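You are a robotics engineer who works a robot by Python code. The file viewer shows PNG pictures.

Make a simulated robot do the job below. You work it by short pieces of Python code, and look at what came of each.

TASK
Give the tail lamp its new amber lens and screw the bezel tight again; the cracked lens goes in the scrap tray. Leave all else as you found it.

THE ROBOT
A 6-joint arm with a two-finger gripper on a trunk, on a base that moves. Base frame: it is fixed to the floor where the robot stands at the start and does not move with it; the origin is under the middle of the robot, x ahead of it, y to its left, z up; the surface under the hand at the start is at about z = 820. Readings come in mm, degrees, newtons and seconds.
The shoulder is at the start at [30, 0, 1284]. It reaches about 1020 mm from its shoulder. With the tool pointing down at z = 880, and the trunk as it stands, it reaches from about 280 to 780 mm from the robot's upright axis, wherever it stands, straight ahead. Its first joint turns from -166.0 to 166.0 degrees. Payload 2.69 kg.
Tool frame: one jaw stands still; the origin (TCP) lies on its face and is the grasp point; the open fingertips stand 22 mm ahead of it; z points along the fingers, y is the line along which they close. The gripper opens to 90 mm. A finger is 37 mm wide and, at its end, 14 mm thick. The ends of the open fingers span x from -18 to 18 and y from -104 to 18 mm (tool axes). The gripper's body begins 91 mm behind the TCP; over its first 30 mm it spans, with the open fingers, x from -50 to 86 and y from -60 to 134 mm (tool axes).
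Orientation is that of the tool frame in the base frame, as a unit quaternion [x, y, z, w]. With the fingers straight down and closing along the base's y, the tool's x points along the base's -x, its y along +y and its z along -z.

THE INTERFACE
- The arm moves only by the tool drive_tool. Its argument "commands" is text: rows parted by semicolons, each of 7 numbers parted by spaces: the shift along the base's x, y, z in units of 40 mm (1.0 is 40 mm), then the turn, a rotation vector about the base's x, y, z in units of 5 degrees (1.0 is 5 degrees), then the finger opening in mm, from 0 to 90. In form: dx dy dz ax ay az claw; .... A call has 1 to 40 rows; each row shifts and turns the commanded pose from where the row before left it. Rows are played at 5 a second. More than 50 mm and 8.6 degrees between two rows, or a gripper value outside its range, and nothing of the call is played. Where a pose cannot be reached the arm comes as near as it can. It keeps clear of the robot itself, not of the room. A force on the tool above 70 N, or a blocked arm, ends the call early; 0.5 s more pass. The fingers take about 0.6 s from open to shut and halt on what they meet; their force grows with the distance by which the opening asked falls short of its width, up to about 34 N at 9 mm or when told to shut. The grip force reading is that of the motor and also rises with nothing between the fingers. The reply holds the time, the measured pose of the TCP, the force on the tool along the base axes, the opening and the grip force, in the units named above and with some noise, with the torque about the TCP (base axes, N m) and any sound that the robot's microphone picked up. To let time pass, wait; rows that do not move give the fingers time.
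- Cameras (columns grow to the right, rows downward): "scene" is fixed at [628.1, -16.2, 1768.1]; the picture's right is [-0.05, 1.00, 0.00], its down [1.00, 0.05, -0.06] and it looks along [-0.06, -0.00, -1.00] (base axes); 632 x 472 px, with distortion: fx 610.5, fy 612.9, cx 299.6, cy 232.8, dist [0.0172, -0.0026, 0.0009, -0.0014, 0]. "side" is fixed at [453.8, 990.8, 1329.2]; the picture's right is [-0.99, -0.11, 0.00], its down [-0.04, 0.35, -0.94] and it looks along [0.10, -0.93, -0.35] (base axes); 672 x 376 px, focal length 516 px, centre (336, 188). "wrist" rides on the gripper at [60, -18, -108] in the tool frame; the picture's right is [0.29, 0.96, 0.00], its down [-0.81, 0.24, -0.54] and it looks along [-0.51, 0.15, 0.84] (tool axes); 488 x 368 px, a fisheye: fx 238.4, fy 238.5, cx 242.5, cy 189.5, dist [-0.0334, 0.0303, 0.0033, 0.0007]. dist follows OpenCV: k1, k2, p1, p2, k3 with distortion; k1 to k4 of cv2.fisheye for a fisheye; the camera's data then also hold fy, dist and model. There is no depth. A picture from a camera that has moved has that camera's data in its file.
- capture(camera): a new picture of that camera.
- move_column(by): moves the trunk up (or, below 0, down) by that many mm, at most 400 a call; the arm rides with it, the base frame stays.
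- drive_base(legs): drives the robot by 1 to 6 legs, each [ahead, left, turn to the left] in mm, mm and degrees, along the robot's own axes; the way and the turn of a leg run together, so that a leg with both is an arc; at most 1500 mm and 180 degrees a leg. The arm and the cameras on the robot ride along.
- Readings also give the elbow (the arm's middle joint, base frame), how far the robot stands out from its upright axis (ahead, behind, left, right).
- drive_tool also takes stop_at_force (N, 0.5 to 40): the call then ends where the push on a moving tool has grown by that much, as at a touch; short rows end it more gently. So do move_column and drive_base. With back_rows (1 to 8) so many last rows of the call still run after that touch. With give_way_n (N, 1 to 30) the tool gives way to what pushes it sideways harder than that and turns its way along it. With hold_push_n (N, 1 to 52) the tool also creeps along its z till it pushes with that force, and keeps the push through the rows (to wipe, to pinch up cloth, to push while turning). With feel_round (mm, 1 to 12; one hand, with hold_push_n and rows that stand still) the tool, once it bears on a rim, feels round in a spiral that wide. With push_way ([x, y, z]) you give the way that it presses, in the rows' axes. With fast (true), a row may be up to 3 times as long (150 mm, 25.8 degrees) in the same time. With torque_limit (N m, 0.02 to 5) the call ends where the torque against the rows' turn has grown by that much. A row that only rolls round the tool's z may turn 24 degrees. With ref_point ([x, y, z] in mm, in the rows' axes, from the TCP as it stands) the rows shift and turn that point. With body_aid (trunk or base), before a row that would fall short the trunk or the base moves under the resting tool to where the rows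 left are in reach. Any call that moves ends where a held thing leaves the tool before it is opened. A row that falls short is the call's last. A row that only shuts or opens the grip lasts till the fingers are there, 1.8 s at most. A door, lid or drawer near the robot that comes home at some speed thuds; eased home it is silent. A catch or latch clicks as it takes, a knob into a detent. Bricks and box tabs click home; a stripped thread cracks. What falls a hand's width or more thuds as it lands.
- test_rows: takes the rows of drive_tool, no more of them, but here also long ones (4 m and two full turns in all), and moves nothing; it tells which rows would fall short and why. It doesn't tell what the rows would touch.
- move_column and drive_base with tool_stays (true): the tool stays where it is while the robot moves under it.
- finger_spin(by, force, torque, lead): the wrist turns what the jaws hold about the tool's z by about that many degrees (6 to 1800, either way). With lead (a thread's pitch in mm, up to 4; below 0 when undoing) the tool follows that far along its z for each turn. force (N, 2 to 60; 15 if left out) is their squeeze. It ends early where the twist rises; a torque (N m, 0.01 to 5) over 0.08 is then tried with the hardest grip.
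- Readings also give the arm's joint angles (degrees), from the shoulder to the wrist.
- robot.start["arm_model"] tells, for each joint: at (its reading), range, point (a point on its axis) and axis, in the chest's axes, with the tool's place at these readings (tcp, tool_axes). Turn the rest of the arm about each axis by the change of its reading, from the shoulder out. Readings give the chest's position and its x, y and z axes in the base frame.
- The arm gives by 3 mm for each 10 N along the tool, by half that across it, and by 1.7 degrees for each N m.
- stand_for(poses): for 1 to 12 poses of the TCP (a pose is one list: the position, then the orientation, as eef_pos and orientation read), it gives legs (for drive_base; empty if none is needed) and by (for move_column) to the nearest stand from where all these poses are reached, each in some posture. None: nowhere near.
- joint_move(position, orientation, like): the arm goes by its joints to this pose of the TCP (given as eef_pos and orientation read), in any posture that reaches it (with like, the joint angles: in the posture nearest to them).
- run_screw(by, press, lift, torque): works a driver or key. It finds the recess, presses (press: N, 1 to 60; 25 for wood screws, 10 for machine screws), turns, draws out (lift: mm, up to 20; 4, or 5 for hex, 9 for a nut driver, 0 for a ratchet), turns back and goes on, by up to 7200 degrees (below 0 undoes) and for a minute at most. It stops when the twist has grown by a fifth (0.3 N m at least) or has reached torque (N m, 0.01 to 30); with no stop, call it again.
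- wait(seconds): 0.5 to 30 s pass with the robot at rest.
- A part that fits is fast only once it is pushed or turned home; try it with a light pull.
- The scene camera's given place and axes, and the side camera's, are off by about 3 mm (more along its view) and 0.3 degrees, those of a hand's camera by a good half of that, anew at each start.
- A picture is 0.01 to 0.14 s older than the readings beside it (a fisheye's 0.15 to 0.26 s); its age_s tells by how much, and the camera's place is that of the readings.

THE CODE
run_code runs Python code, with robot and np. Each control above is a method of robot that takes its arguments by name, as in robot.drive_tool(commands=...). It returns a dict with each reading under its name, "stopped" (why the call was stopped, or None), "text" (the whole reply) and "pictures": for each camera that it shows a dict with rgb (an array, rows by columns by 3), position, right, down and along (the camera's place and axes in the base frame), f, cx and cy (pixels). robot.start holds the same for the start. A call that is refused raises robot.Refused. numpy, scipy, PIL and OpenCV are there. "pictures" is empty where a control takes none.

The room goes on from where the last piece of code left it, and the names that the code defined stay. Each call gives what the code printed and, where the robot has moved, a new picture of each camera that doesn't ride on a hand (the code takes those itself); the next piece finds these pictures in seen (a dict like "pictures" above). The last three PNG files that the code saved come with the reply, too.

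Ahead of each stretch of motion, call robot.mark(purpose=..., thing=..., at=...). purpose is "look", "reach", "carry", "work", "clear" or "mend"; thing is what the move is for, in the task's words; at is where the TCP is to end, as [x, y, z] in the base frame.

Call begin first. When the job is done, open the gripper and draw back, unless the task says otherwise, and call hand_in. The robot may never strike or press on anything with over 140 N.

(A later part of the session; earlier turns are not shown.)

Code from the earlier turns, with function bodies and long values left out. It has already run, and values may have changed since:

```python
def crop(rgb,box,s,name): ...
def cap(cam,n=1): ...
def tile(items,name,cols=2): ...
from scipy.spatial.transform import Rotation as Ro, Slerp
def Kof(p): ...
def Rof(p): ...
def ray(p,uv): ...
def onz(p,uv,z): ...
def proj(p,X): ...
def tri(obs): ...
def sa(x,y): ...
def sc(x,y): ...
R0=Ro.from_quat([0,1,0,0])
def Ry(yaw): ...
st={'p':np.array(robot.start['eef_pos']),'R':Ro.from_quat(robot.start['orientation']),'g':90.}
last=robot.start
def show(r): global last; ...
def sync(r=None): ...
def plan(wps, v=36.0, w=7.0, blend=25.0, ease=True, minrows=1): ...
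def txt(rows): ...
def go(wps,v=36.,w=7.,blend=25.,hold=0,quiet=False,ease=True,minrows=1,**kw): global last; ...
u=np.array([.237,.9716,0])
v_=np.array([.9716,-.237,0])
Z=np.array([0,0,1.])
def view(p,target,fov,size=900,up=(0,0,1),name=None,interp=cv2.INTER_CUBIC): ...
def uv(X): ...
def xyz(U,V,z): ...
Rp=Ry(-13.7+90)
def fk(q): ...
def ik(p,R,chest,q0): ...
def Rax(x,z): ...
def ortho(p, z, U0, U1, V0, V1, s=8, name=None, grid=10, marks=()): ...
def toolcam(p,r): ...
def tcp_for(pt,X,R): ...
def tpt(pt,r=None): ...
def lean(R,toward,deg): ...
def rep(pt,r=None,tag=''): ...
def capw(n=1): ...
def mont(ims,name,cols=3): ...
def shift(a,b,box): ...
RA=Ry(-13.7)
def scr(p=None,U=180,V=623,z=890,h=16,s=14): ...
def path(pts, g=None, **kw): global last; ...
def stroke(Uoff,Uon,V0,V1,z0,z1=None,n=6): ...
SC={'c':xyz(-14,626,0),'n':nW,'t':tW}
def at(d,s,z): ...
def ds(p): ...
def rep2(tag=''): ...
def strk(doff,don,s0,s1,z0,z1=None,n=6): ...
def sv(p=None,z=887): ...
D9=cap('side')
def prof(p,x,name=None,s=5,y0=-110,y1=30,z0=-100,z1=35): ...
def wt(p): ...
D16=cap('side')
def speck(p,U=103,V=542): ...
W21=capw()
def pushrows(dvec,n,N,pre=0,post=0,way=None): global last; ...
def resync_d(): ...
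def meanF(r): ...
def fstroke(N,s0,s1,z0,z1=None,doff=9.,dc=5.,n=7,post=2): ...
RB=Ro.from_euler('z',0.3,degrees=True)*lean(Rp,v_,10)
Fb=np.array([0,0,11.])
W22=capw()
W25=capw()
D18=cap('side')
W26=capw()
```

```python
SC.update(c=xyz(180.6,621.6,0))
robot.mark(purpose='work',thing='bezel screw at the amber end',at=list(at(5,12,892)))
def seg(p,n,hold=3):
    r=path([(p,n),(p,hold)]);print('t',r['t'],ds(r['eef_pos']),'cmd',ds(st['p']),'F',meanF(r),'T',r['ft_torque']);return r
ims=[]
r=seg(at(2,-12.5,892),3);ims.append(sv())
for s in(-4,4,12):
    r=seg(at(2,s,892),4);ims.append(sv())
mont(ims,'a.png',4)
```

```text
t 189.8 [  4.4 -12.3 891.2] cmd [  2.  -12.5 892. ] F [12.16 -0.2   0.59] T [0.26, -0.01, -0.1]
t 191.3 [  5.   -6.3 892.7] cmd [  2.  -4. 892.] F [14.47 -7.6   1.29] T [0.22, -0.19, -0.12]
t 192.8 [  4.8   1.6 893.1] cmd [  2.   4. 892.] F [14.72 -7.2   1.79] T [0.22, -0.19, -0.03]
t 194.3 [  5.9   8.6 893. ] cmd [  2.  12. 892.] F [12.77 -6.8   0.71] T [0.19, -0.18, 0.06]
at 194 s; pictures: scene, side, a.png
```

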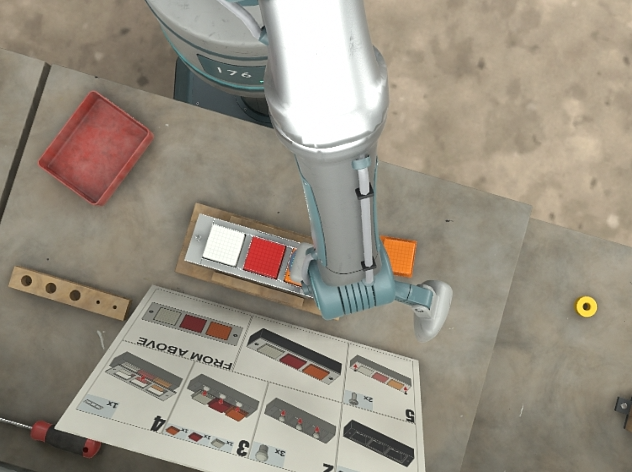

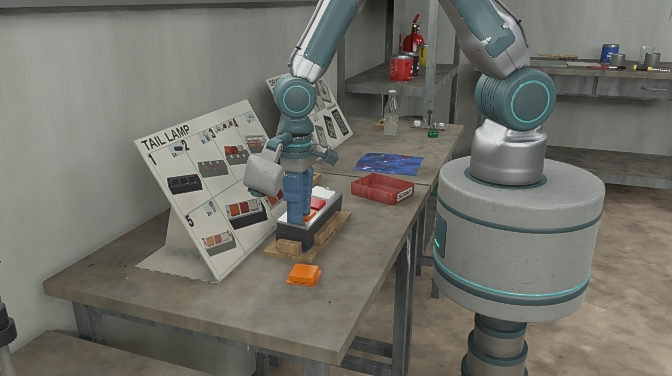

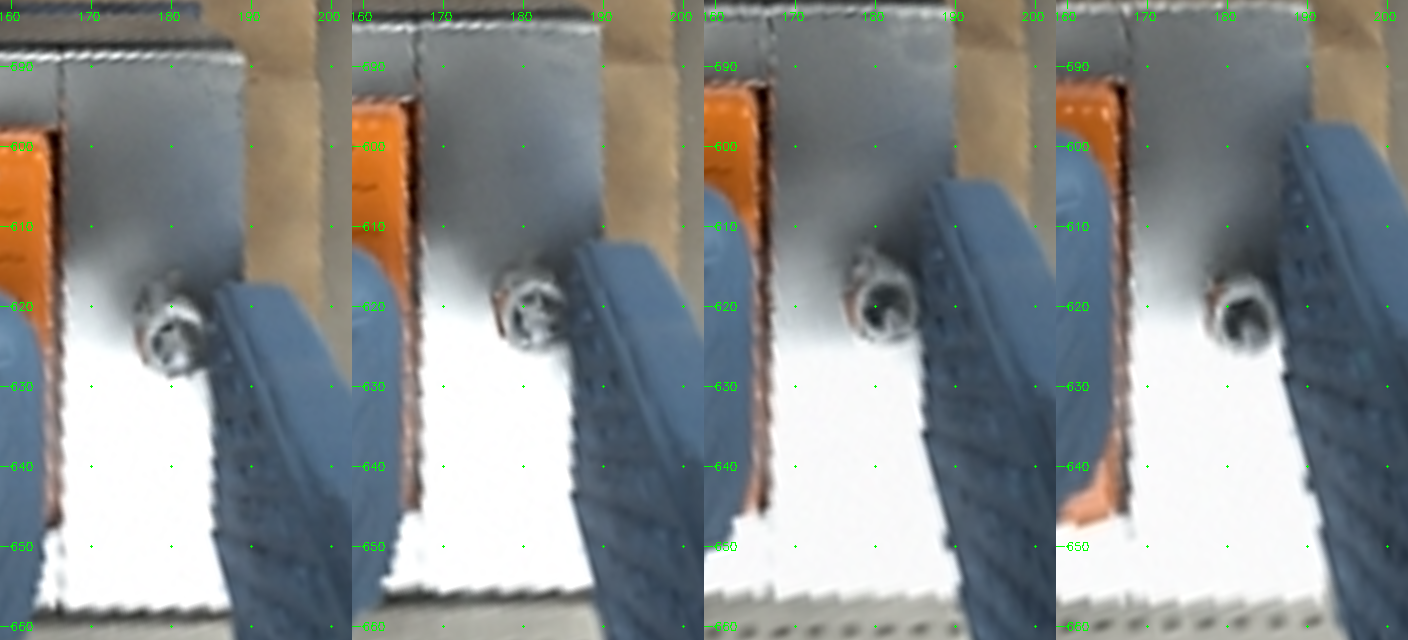

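```python
Q=np.array([10,4,22.])
robot.mark(purpose='reach',thing='bezel screw at the amber end',at=list(tcp_for(Q,xyz(181,621,896),RA)))
r=path([(at(9,10,893),4),(at(9,6,902),2)])
r=go([(tcp_for(Q,xyz(181,621,902),Ry(-25)),Ry(-25),20)],v=8,w=6,hold=3);rep(Q)
W27=capw();mont([sv(W27,888)],'a.png',1)
```

```text
t 197.7 pos [653.0, 18.9, 922.4] rot [-25.1   0.2  -0.3] F [0.1, 0.6, 0.0] T [0.0, 0.02, 0.01] w 19.2 gf 0.0 J [-16.6, 30.9, 0.0, 117.9, -0.3, 31.2, 41.6] stop None
   >> mean force: [0.02, 0.08, -0.31] | joints allow a turn about the tool's z of: [130.0, -210.0]
 t 197.7 pt [178.9 620.9 900.4] cmd [181.  621.1 902. ] F(u,v,z) [ 0.6 -0.   0. ] T [0.0, 0.02, 0.01] w 19.2
at 198 s; pictures: scene, side, a.png
```

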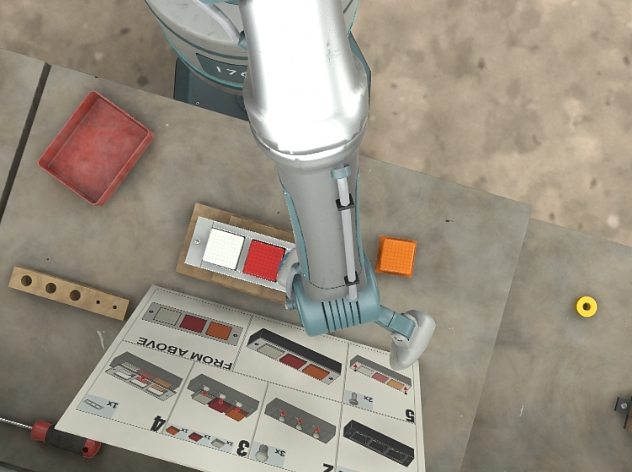

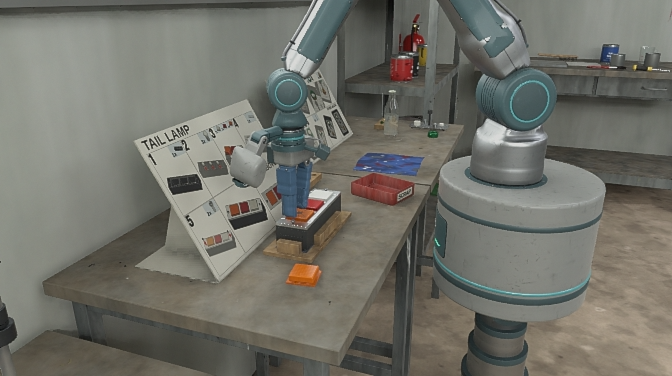

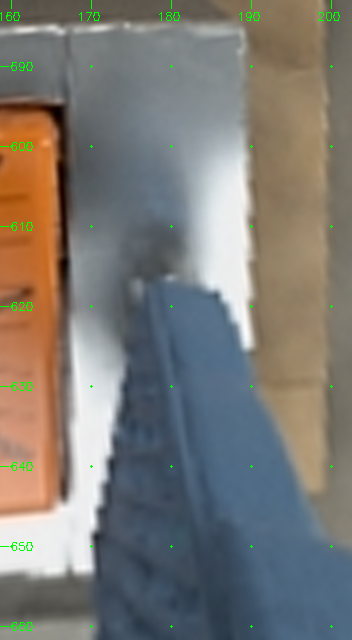

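```python
def Qc(): return st['p']+st['R'].apply(Q)
def yawc(): return (st['R']*R0.inv()).as_euler('zyx',degrees=True)[0]
def twrows(keys,fast=True,**kw):
    # keys: (world point of Q, yaw change in degrees, rows)
    global last
    rows=[];p=st['p'];R=st['R'];q=Qc()
    for X,dy,n in keys:
        X=q if X is None else np.array(X,float);q0=q;Rs=R
        for i in range(1,n+1):
            Rn=Ro.from_euler('z',dy*i/n,degrees=True)*Rs;q=q0+(X-q0)*i/n;pn=q-Rn.apply(Q)
            rows.append(list((pn-p)/40)+[0,0,dy/n/5,st['g']]);p=pn;R=Rn
    r=robot.drive_tool(commands=txt(rows),**({'fast':True} if fast else {}),**kw);last=r
    if r['stopped']: sync(r);show(r)
    else: st['p']=p;st['R']=R
    return r
def repQ(tag=''):
    r=last;F=np.array(r.get('mean force',r['contact_force']));R=Ro.from_quat(r['orientation'])
    Tq=np.array(r['ft_torque'])-np.cross(R.apply(Q)/1000,F)
    print(tag,'t',r['t'],'Q',uv(tpt(Q)),'cmd',uv(Qc()),'yaw %.1f'%(R*R0.inv()).as_euler('zyx',degrees=True)[0],'F',uv(F),'TQ(u,v,z) mNm',uv(Tq*1000),[l for l in r['text'].split('\n') if 'sound' in l or 'heard' in l] or '')
qA=Qc()+u*1.4-v_*2.2;qA[2]=0
robot.mark(purpose='work',thing='bezel screw at the amber end',at=list(tcp_for(Q,qA+Z*896,Ry(175))))
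r=twrows([(qA+Z*899,0,2),(qA+Z*890.5,0,4),(None,0,3)],fast=False);repQ()
for k in range(4):
    r=twrows([(None,50,4),(None,0,2)]);repQ()
    if r['stopped']: break
W28=capw();mont([sv(W28,888)],'a.png',1)
```

```text
t 199.6 Q [182.9 618.4 895.2] cmd [182.4 618.9 890.5] yaw -25.0 F [ 0.1 -0.6 13.1] TQ(u,v,z) mNm [-34.8 -20.1  17.4] 
 t 200.9 Q [177.6 620.  895.9] cmd [182.4 618.9 890.5] yaw 24.8 F [-4.5 -1.1 14.6] TQ(u,v,z) mNm [-66.3  37.9 -13.4] 
 t 202.4 Q [180.  621.4 894.6] cmd [182.4 618.9 890.5] yaw 74.9 F [-3.4  3.2 13. ] TQ(u,v,z) mNm [  5.9  32.2 -26.6] 
 t 203.6 Q [181.5 621.2 895. ] cmd [182.4 618.9 890.5] yaw 124.7 F [-1.   3.1 12.6] TQ(u,v,z) mNm [-70.5  79.1 -35.4] 
 t 204.9 Q [181.6 620.8 894.9] cmd [182.4 618.9 890.5] yaw 175.0 F [ 0.9  3.8 15.7] TQ(u,v,z) mNm [-33.6  24.3  -9.1]
at 205 s; pictures: scene, side, a.png
```

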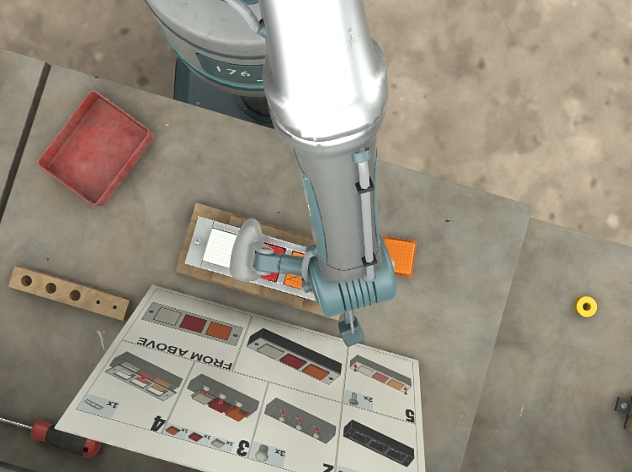

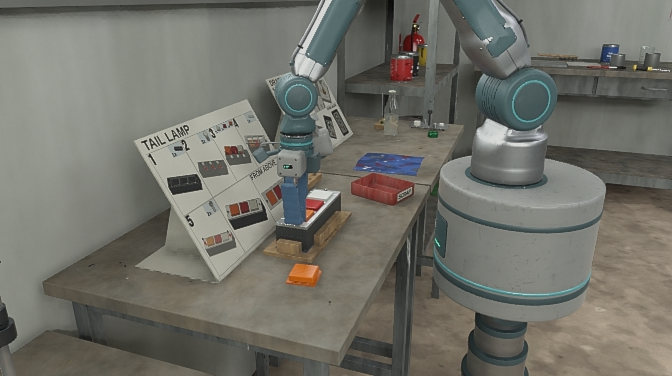

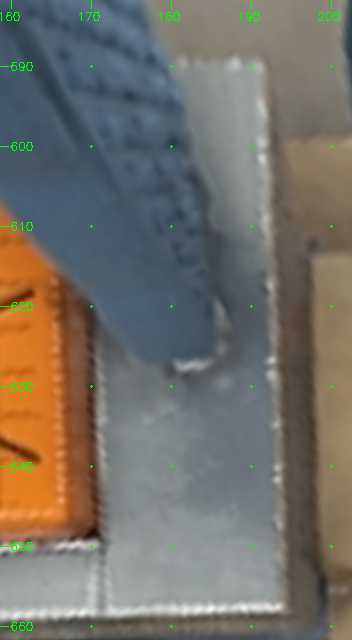

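```python
qA=qA+v_*1.3
def twist(q,zup,zdn,ang,nb=9,nf=11):
    return twrows([(q+Z*zup,0,3),(None,-ang,nb),(q+Z*zdn,0,4),(None,0,1),(None,ang,nf),(None,0,2)])
for k in range(4):
    r=twist(qA,902,886,200);repQ()
    if r['stopped'] or r['contact_force'][2]<10: break
r=twrows([(qA+Z*902,0,3)])
r=go([(tcp_for(Q,xyz(166,622,903),Rp),Rp,20)],v=10,w=8.4,hold=3);repQ()
W29=capw();D19=cap('side')
tile([(D9['rgb'],(272,205,312,245),16),(D19['rgb'],(272,205,312,245),16)],'b.png',2)
mont([sv(W29,888)],'a.png',1)
```

```text
t 211.0 Q [183.6 623.2 894.3] cmd [182.4 620.2 886. ] yaw 174.7 F [ 4.5  6.3 24.6] TQ(u,v,z) mNm [ 73.6  -4.3 -33.1] 
 t 217.1 Q [183.1 624.8 896. ] cmd [182.4 620.2 886. ] yaw 174.7 F [ 2.5  9.6 22.1] TQ(u,v,z) mNm [120.1  36.4 -38.6] 
 t 223.2 Q [183.8 625.8 895.2] cmd [182.4 620.2 886. ] yaw 174.8 F [ 4.8  6.9 27.2] TQ(u,v,z) mNm [90.  12.4 -7.1] 
 t 229.3 Q [184.1 624.2 894.5] cmd [182.4 620.2 886. ] yaw 174.6 F [ 2.6  8.6 24.4] TQ(u,v,z) mNm [ 80.8  28.4 -58.2] 
t 233.8 pos [648.2, 21.9, 922.7] rot [76.2  0.1 -0.1] F [0.3, -0.4, 1.1] T [0.0, 0.03, -0.02] w 19.2 gf 0.0 J [-17.0, 30.5, 0.0, 118.7, -0.2, 30.6, -59.4] stop None
   >> mean force: [-0.2, 0.09, -0.16] | joints allow a turn about the tool's z of: [230.0, -110.0]
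 t 233.8 Q [164.9 620.6 900.7] cmd [166.  622.1 903. ] yaw 76.2 F [ 0.  -0.2 -0.2] TQ(u,v,z) mNm [ 25.1  -9.6 -17.7]
at 234 s; pictures: scene, side, b.png, a.png
```

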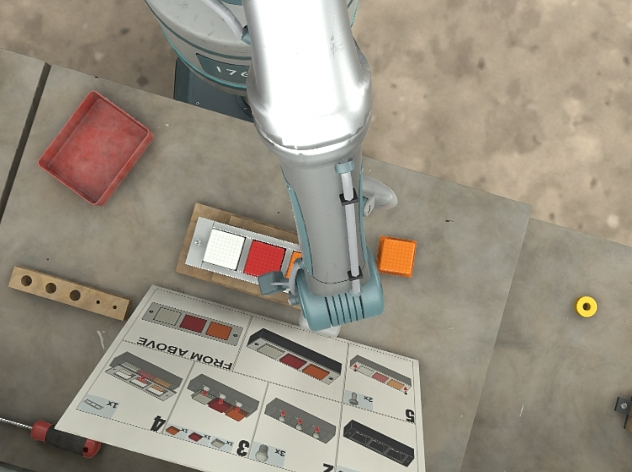

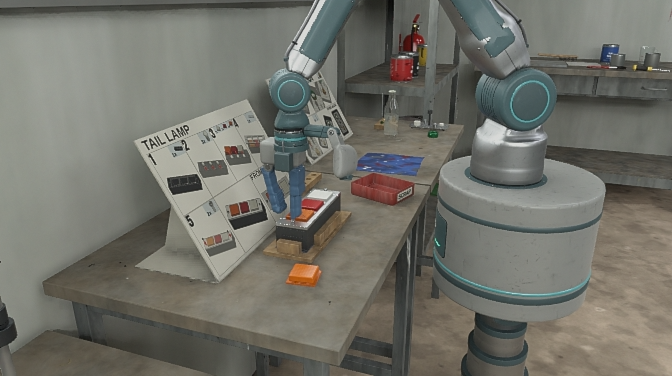

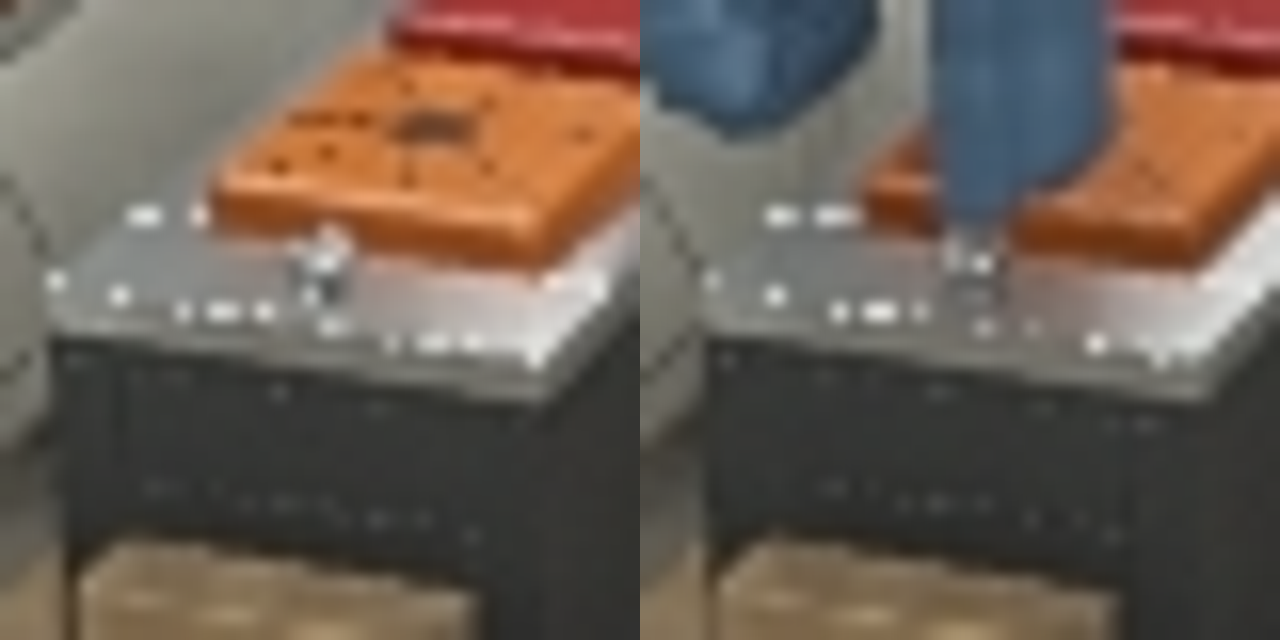

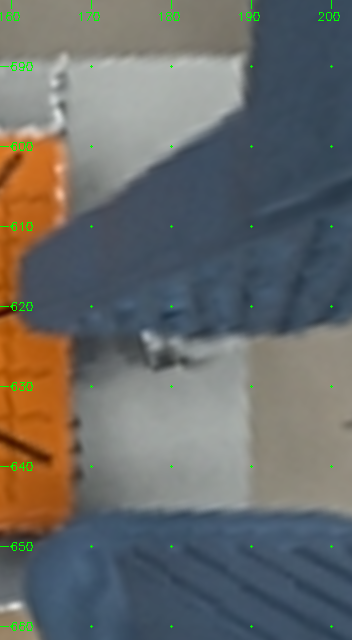

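```python
SC.update(c=xyz(180.6,621,0))
robot.mark(purpose='work',thing='bezel screw at the amber end',at=list(at(5,-8,892)))
r=go([(at(9,5,903),Ry(-5),20),(at(9.5,5,893),RA,20)],v=10,w=8.4,blend=3,hold=2,quiet=True);rep2()
ims=[sv(None,888)]
r=seg(at(2.5,5,892.3),3);ims.append(sv(None,888))
for s in(-2,-9):
    r=seg(at(2.5,s,892.3),4);ims.append(sv(None,888))
mont(ims,'a.png',4)
```

```text
t 236.9 d,s,z [  6.9   6.8 890.8] cmd [  9.5   5.  893. ] F n,t,z [ 0.  -0.1 -0.4] w 19.2
t 238.2 [  4.9   4.9 891.3] cmd [  2.5   5.  892.3] F [14.57 -0.13  1.89] T [0.27, -0.07, 0.11]
t 239.7 [  5.8  -1.2 891.6] cmd [  2.5  -2.  892.3] F [15.1   3.26 -0.14] T [0.3, -0.05, 0.05]
t 241.8 [  4.6  -7.5 890.4] cmd [  2.5  -9.  892.3] F [11.38  2.97  0.66] T [0.25, -0.04, -0.02]
at 242 s; pictures: scene, side, a.png
```

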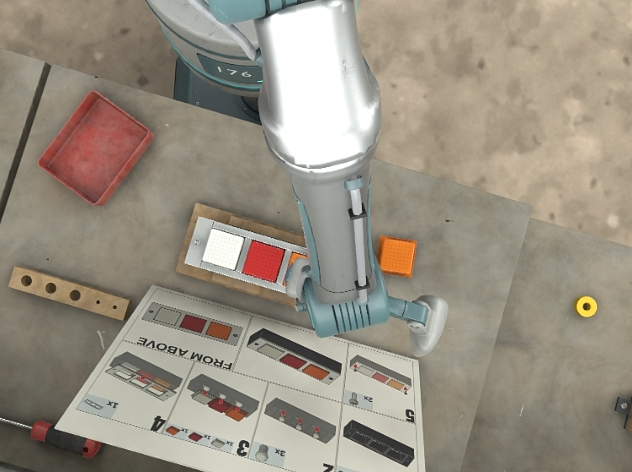

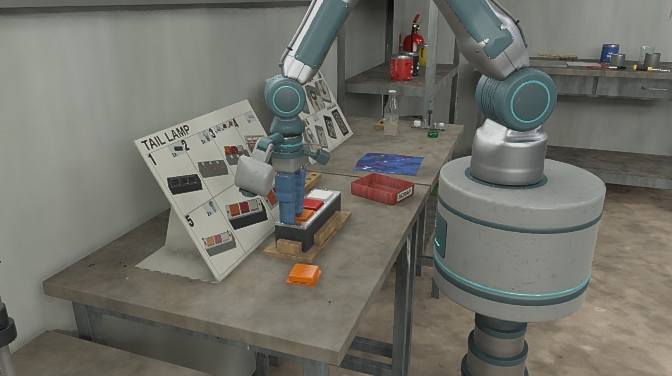

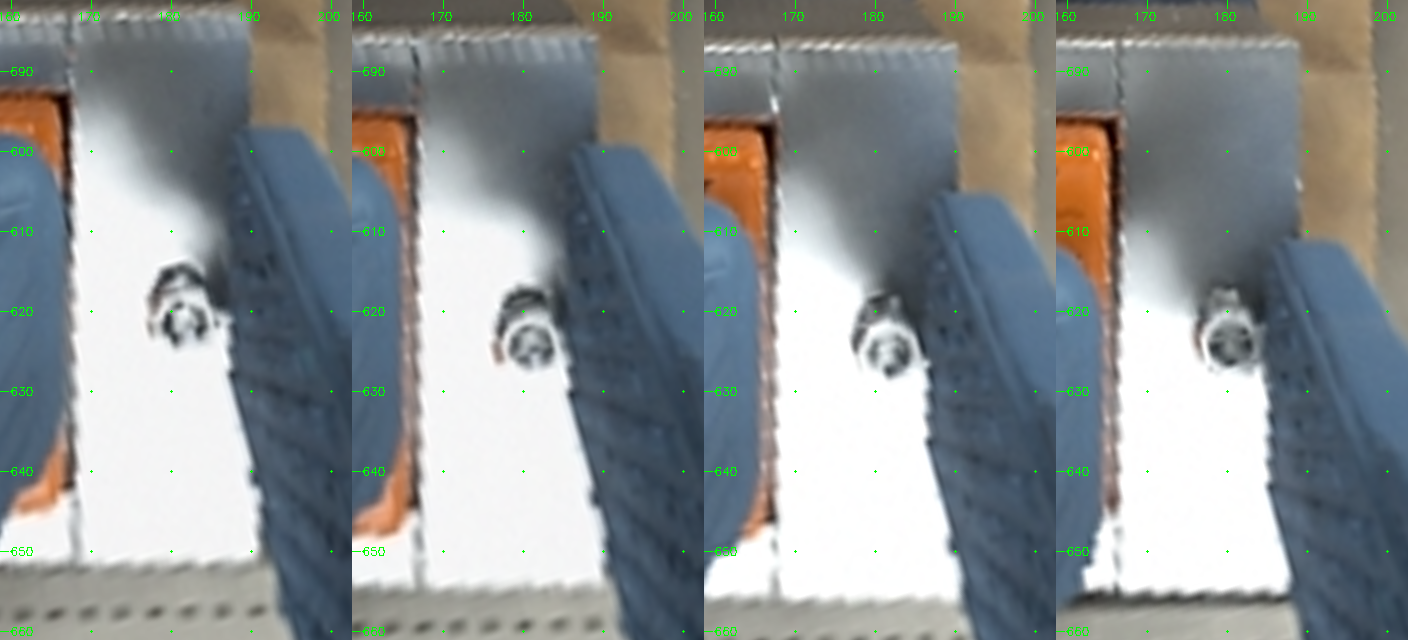

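```python
ims=[]
for s in(-2,3,8,13):
    r=seg(at(1.5,s,892.8),3);ims.append(sv(None,888))
mont(ims,'a.png',4)
```

```text
t 243.6 [  4.6  -1.5 891. ] cmd [  1.5  -2.  892.8] F [14.26 -3.77 -0.54] T [0.25, -0.1, -0.02]
t 245.0 [  5.6   1.2 892.1] cmd [  1.5   3.  892.8] F [15.22 -3.3   0.05] T [0.31, -0.07, 0.04]
t 246.9 [  5.    6.3 894.7] cmd [  1.5   8.  892.8] F [13.77 -1.79  0.48] T [0.27, -0.11, 0.09]
t 248.9 [ -1.9  14.7 892.4] cmd [  1.5  13.  892.8] F [7.72 2.67 0.55] T [0.06, 0.09, 0.01]
at 250 s; pictures: scene, side, a.png
```

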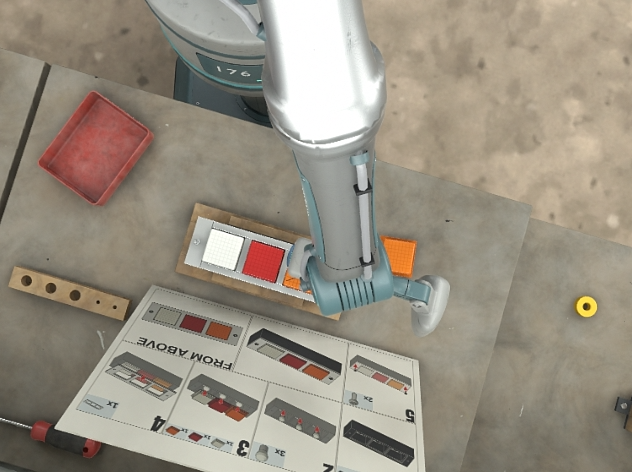

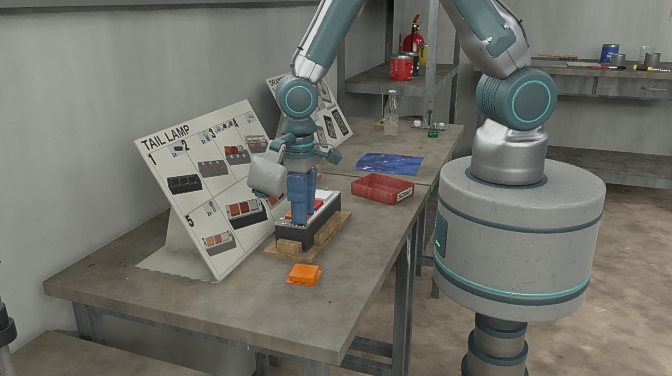

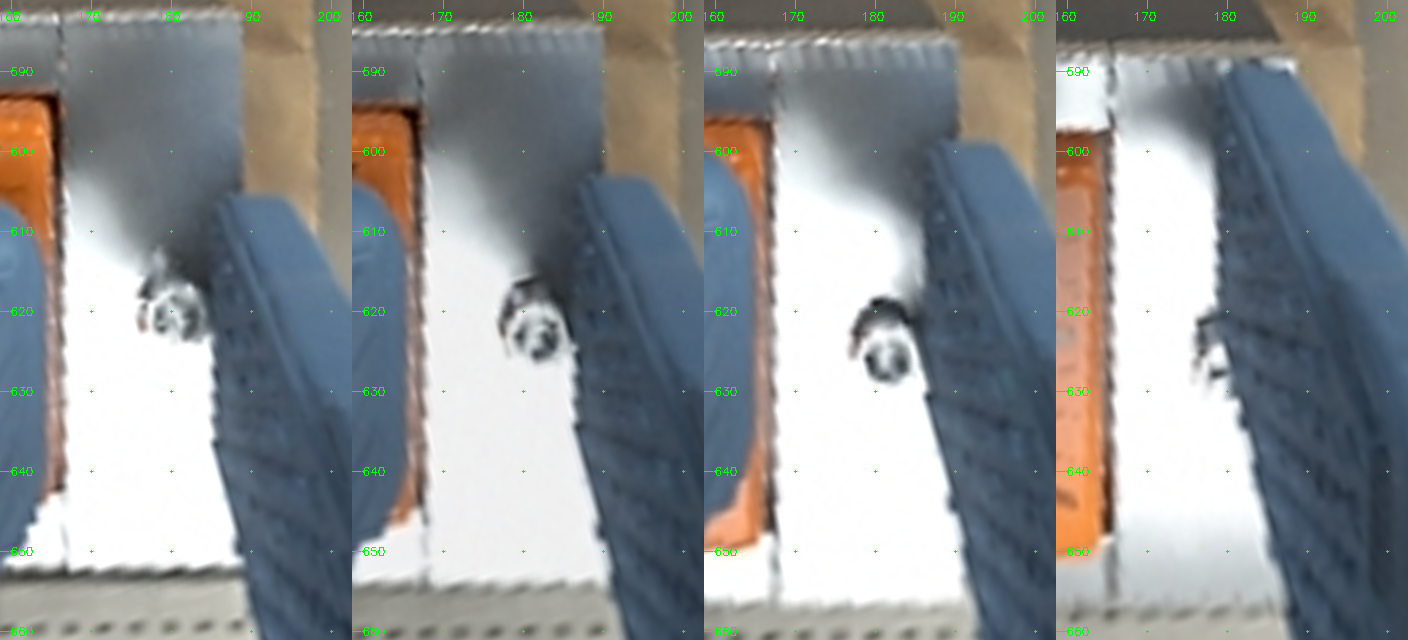

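```python
r=path([(at(2,17,893),1),(at(10,16,892.5),2),(at(10,-13,892.5),4),(at(3,-13,892.5),3)]);rep2()
ims=[sv(None,888)]
for s in(-5,2,9):
    r=seg(at(2.8,s,892.5),4);ims.append(sv(None,888))
mont(ims,'a.png',4)
```

```text
t 251.8 d,s,z [  5.3 -12.6 890.6] cmd [  3.  -13.  892.5] F n,t,z [ 7.6  0.  -1.2] w 19.2
t 253.5 [  5.4  -4.3 891.7] cmd [  2.8  -5.  892.5] F [10.84 -0.81 -0.28] T [0.22, -0.05, -0.01]
t 255.2 [  3.8   2.2 891.6] cmd [  2.8   2.  892.5] F [ 8.89 -0.74 -0.67] T [0.13, -0.04, 0.02]
t 257.3 [  5.    9.  892.5] cmd [  2.8   9.  892.5] F [ 9.27 -1.09 -0.57] T [0.16, -0.03, 0.16]
at 258 s; pictures: scene, side, a.png
```

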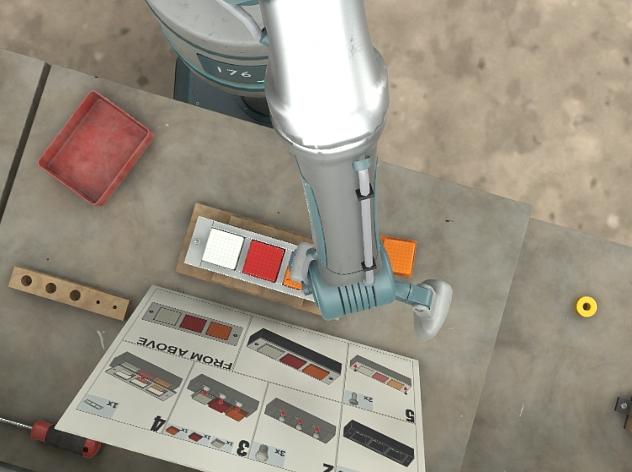

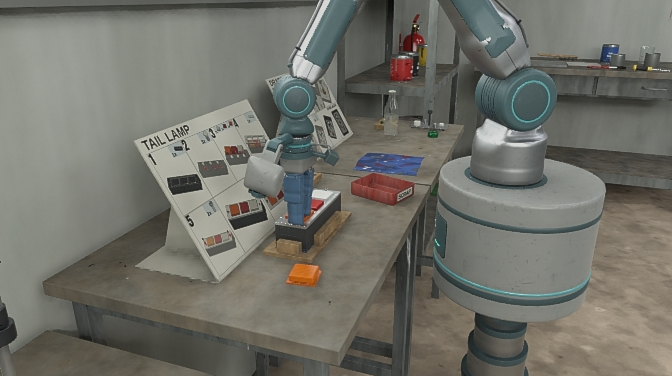

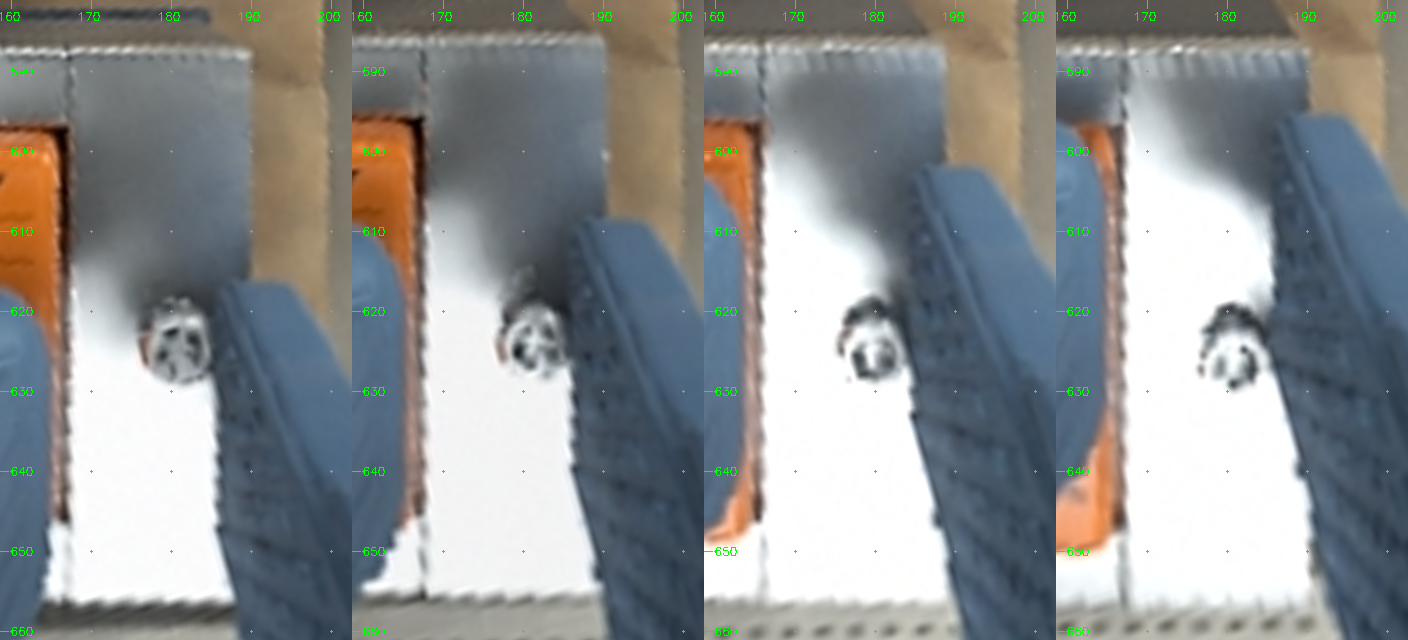

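```python
def strk(doff,don,s0,s1,z0,z1=None,n=6,hold=2):
    z1=z0 if z1 is None else z1
    d,s,z=ds(st['p'])
    r=path([(at(doff,s,max(z,min(z0,z1))),2),(at(doff,s0,z0),3),(at(don,s0,z0),2),(at(don,s1,z1),n)]+([(at(don,s1,z1),hold)] if hold else []))
    print('t',r['t'],ds(r['eef_pos']),'F',meanF(r));return r
ims=[ims[-1]]
for k in range(5):
    r=strk(10,2,-13,10,892.5);ims.append(sv(None,888))
    if r['stopped'] or meanF(r)[0]<5: break
mont([i[160:] for i in ims],'a.png',3)
```

```text
t 261.5 [  4.7   7.9 892.1] F [11.65 -0.83 -0.14]
t 265.3 [  4.3  10.5 892.2] F [12.44 -1.24  0.16]
t 269.2 [  3.4  10.1 891.1] F [13.52 -1.72  0.48]
t 272.9 [  4.7   9.  892.8] F [14.81 -1.65  0.84]
t 276.3 [  4.6   8.2 891.2] F [14.01 -2.23  1.41]
at 276 s; pictures: scene, side, a.png
```

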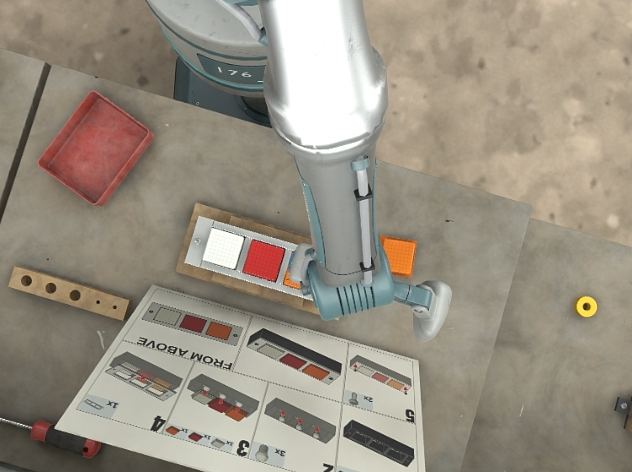

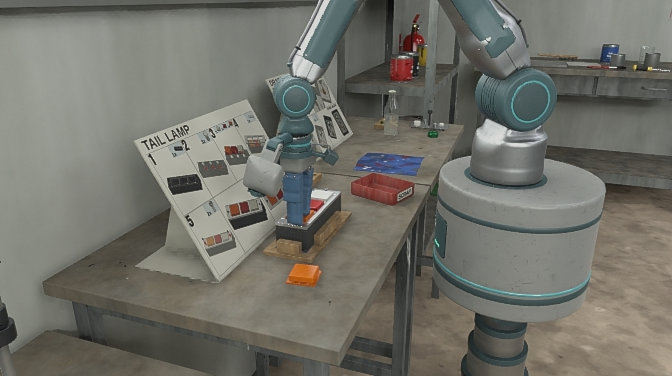

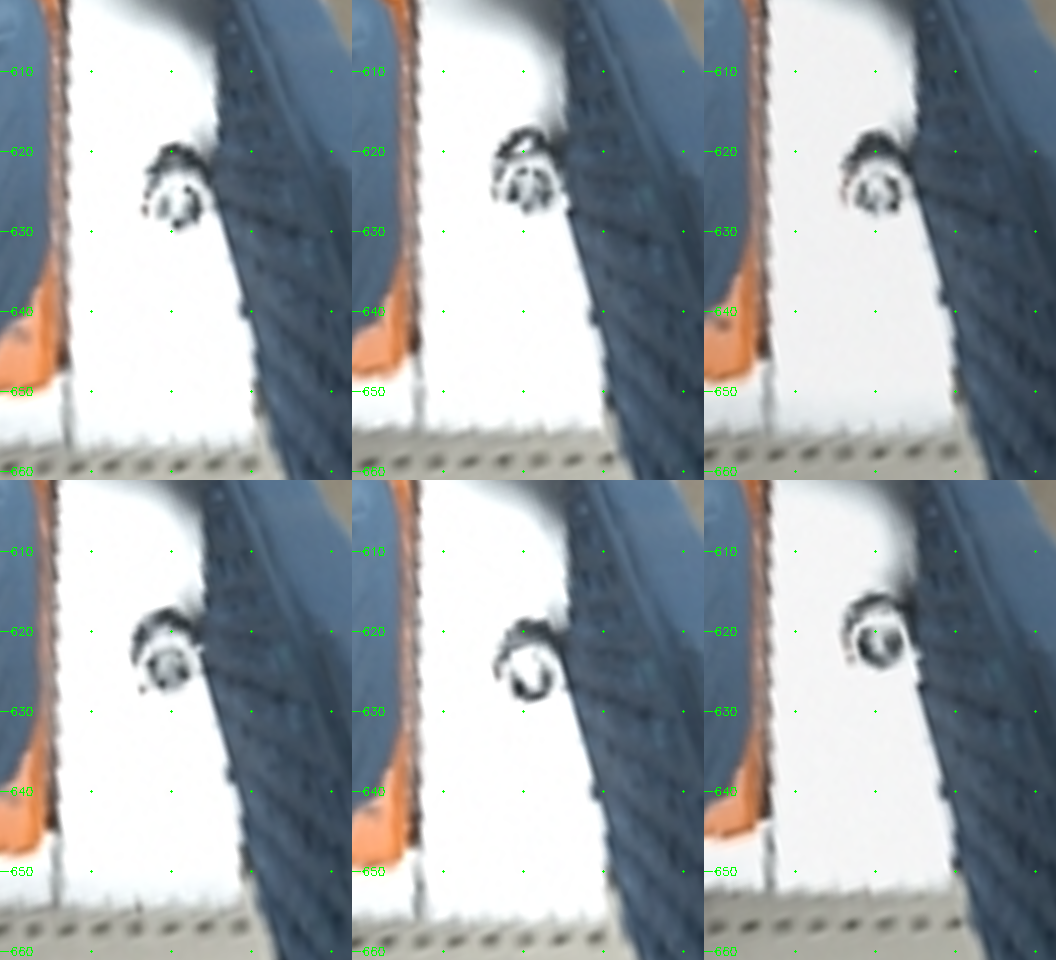

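```python
ims=[ims[-2]]
r=strk(10,4.2,-12,7,890.5,895,n=9);ims.append(sv(None,888))
mont([i[160:] for i in ims],'a.png',3)
```

```text
t 280.0 [  5.    6.9 893.3] F [ 6.36 -0.92  0.24]
at 280 s; pictures: scene, side, a.png
```

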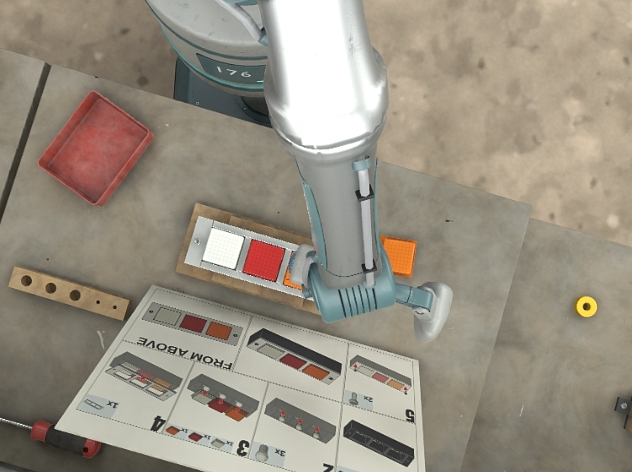

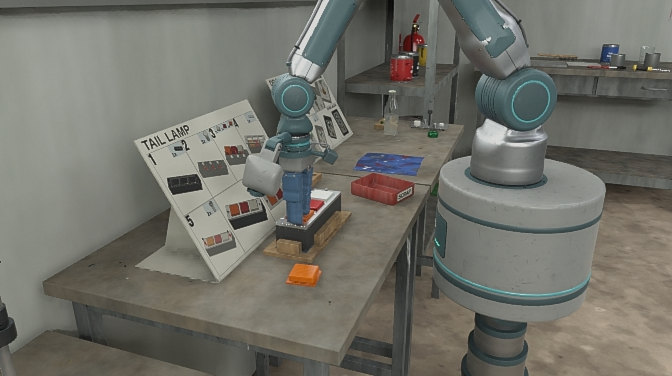

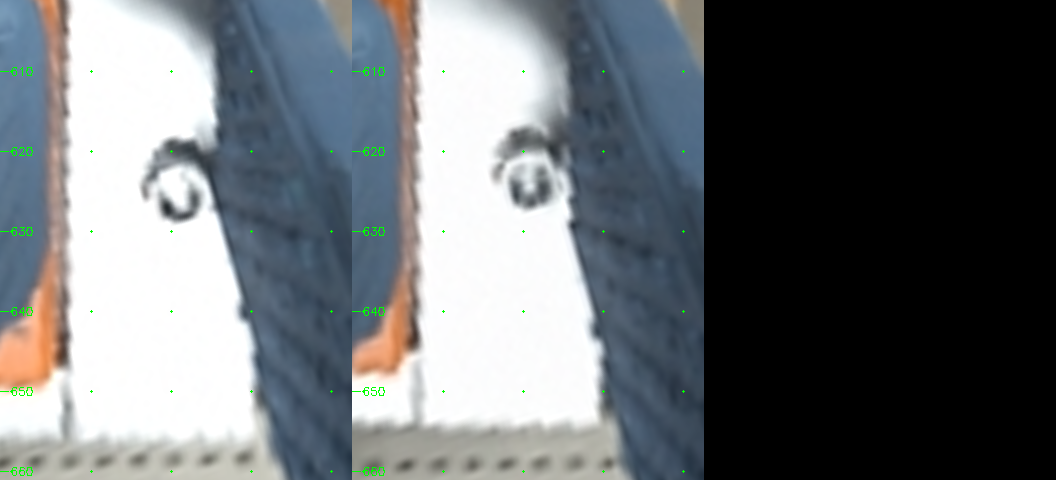

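```python
r=path([(at(9,7.5,894),2),(at(9,8,890.3),2),(at(4,8,890.3),3),(at(4,8,890.3),3)]);print(ds(r['eef_pos']),meanF(r))
ims=[sv(None,888)];Ds=[cap('side')]
for z in(892.5,894.5):
    r=seg(at(4,8.5,z),3);ims.append(sv(None,888));Ds.append(cap('side'))
mont(ims,'a.png',3)
tile([(d['rgb'],(262,195,332,265),7) for d in Ds],'b.png',3)
```

```text
[  4.7   9.4 889.2] [ 6.78 -0.32  0.34]
t 283.7 [  5.3   9.1 890.5] cmd [  4.    8.5 892.5] F [ 6.8  -0.17 -0.59] T [0.15, 0.01, 0.12]
t 285.0 [  4.7  10.9 892.8] cmd [  4.    8.5 894.5] F [ 7.38 -0.35 -0.93] T [0.11, 0.0, 0.13]
at 285 s; pictures: scene, side, a.png, b.png
```

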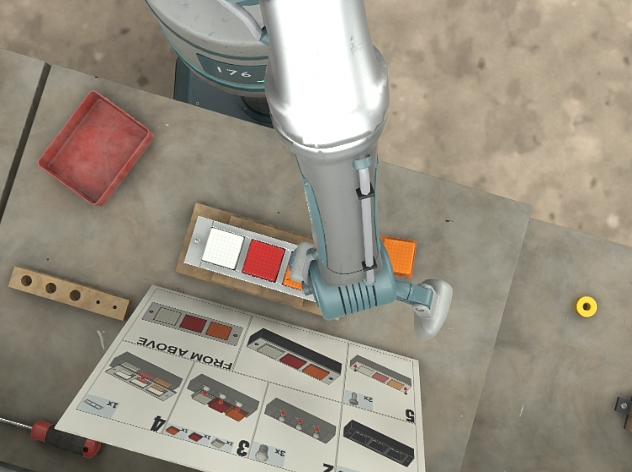

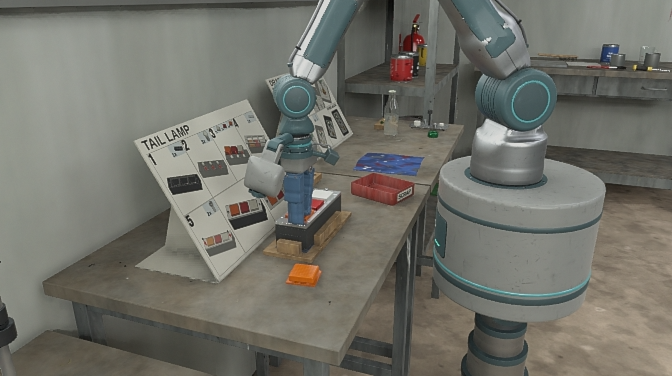

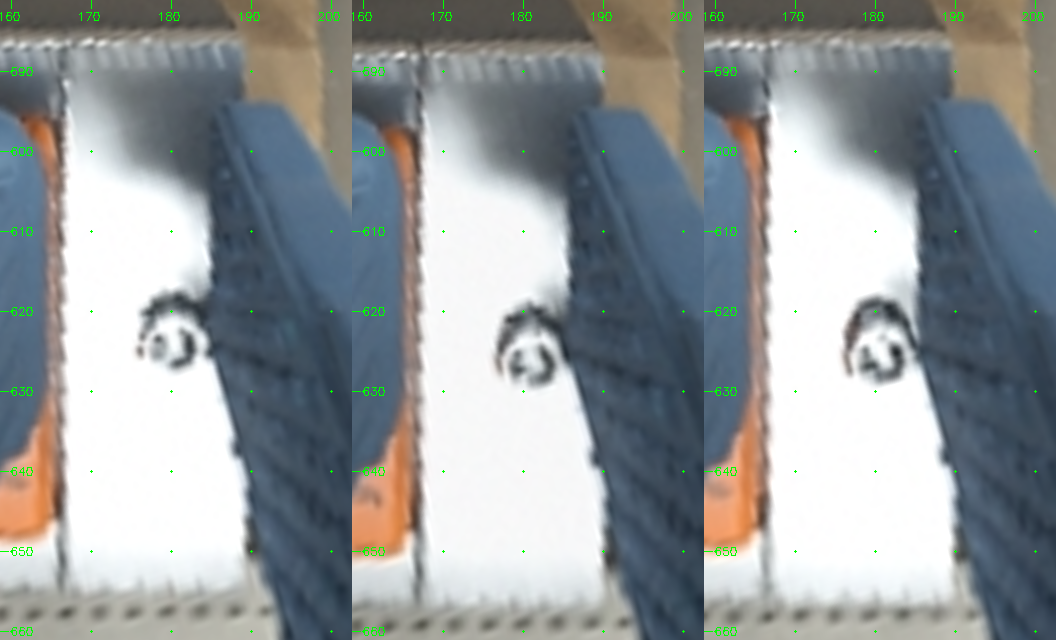

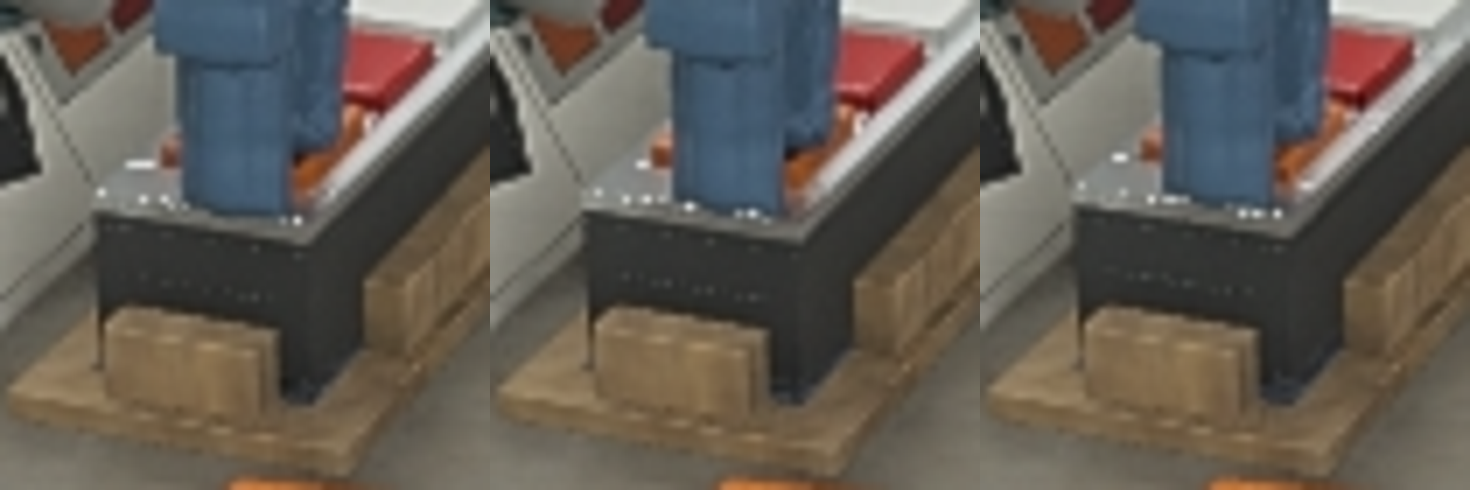

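```python
r=path([(at(4.3,10,892),2),(at(7.5,12.5,892),2),(at(10,14,893),1)])
robot.mark(purpose='reach',thing='bezel',at=list(tcp_for(Fb,xyz(82,589,887.5),RB)))
RB=Ro.from_euler('z',0.3,degrees=True)*lean(Rp,v_,9);Fb=np.array([0,0,9.])
r=go([(st['p']+Z*22,None,40),(tcp_for(Fb,xyz(90,584,927),RB),Ro.from_euler('z',-8,degrees=True)*RB,80),(tcp_for(Fb,xyz(82.5,584,908),RB),RB,81)],v=20,w=8.4,blend=8,hold=4);rep(Fb)
W30=capw()
mont([ortho(p,887.5,-20,200,580,670,7) for p in (W22,W30)],'a.png',1)
```

```text
t 290.0 pos [587.8, -59.6, 914.0] rot [76.1  8.8  2.3] F [-0.1, 0.5, 0.0] T [0.06, 0.04, 0.0] w 79.6 gf 0.1 J [-6.2, 28.4, 0.0, 126.3, 5.6, 33.8, -75.4] stop None
   >> mean force: [-0.21, 0.17, 0.11] | joints allow a turn about the tool's z of: [240.0, -90.0]
 t 290.0 pt [ 81.4 583.8 905.1] cmd [ 82.5 584.1 908. ] F(u,v,z) [ 0.5 -0.2  0. ] T [0.06, 0.04, 0.0] w 79.6
at 290 s; pictures: scene, side, a.png
```

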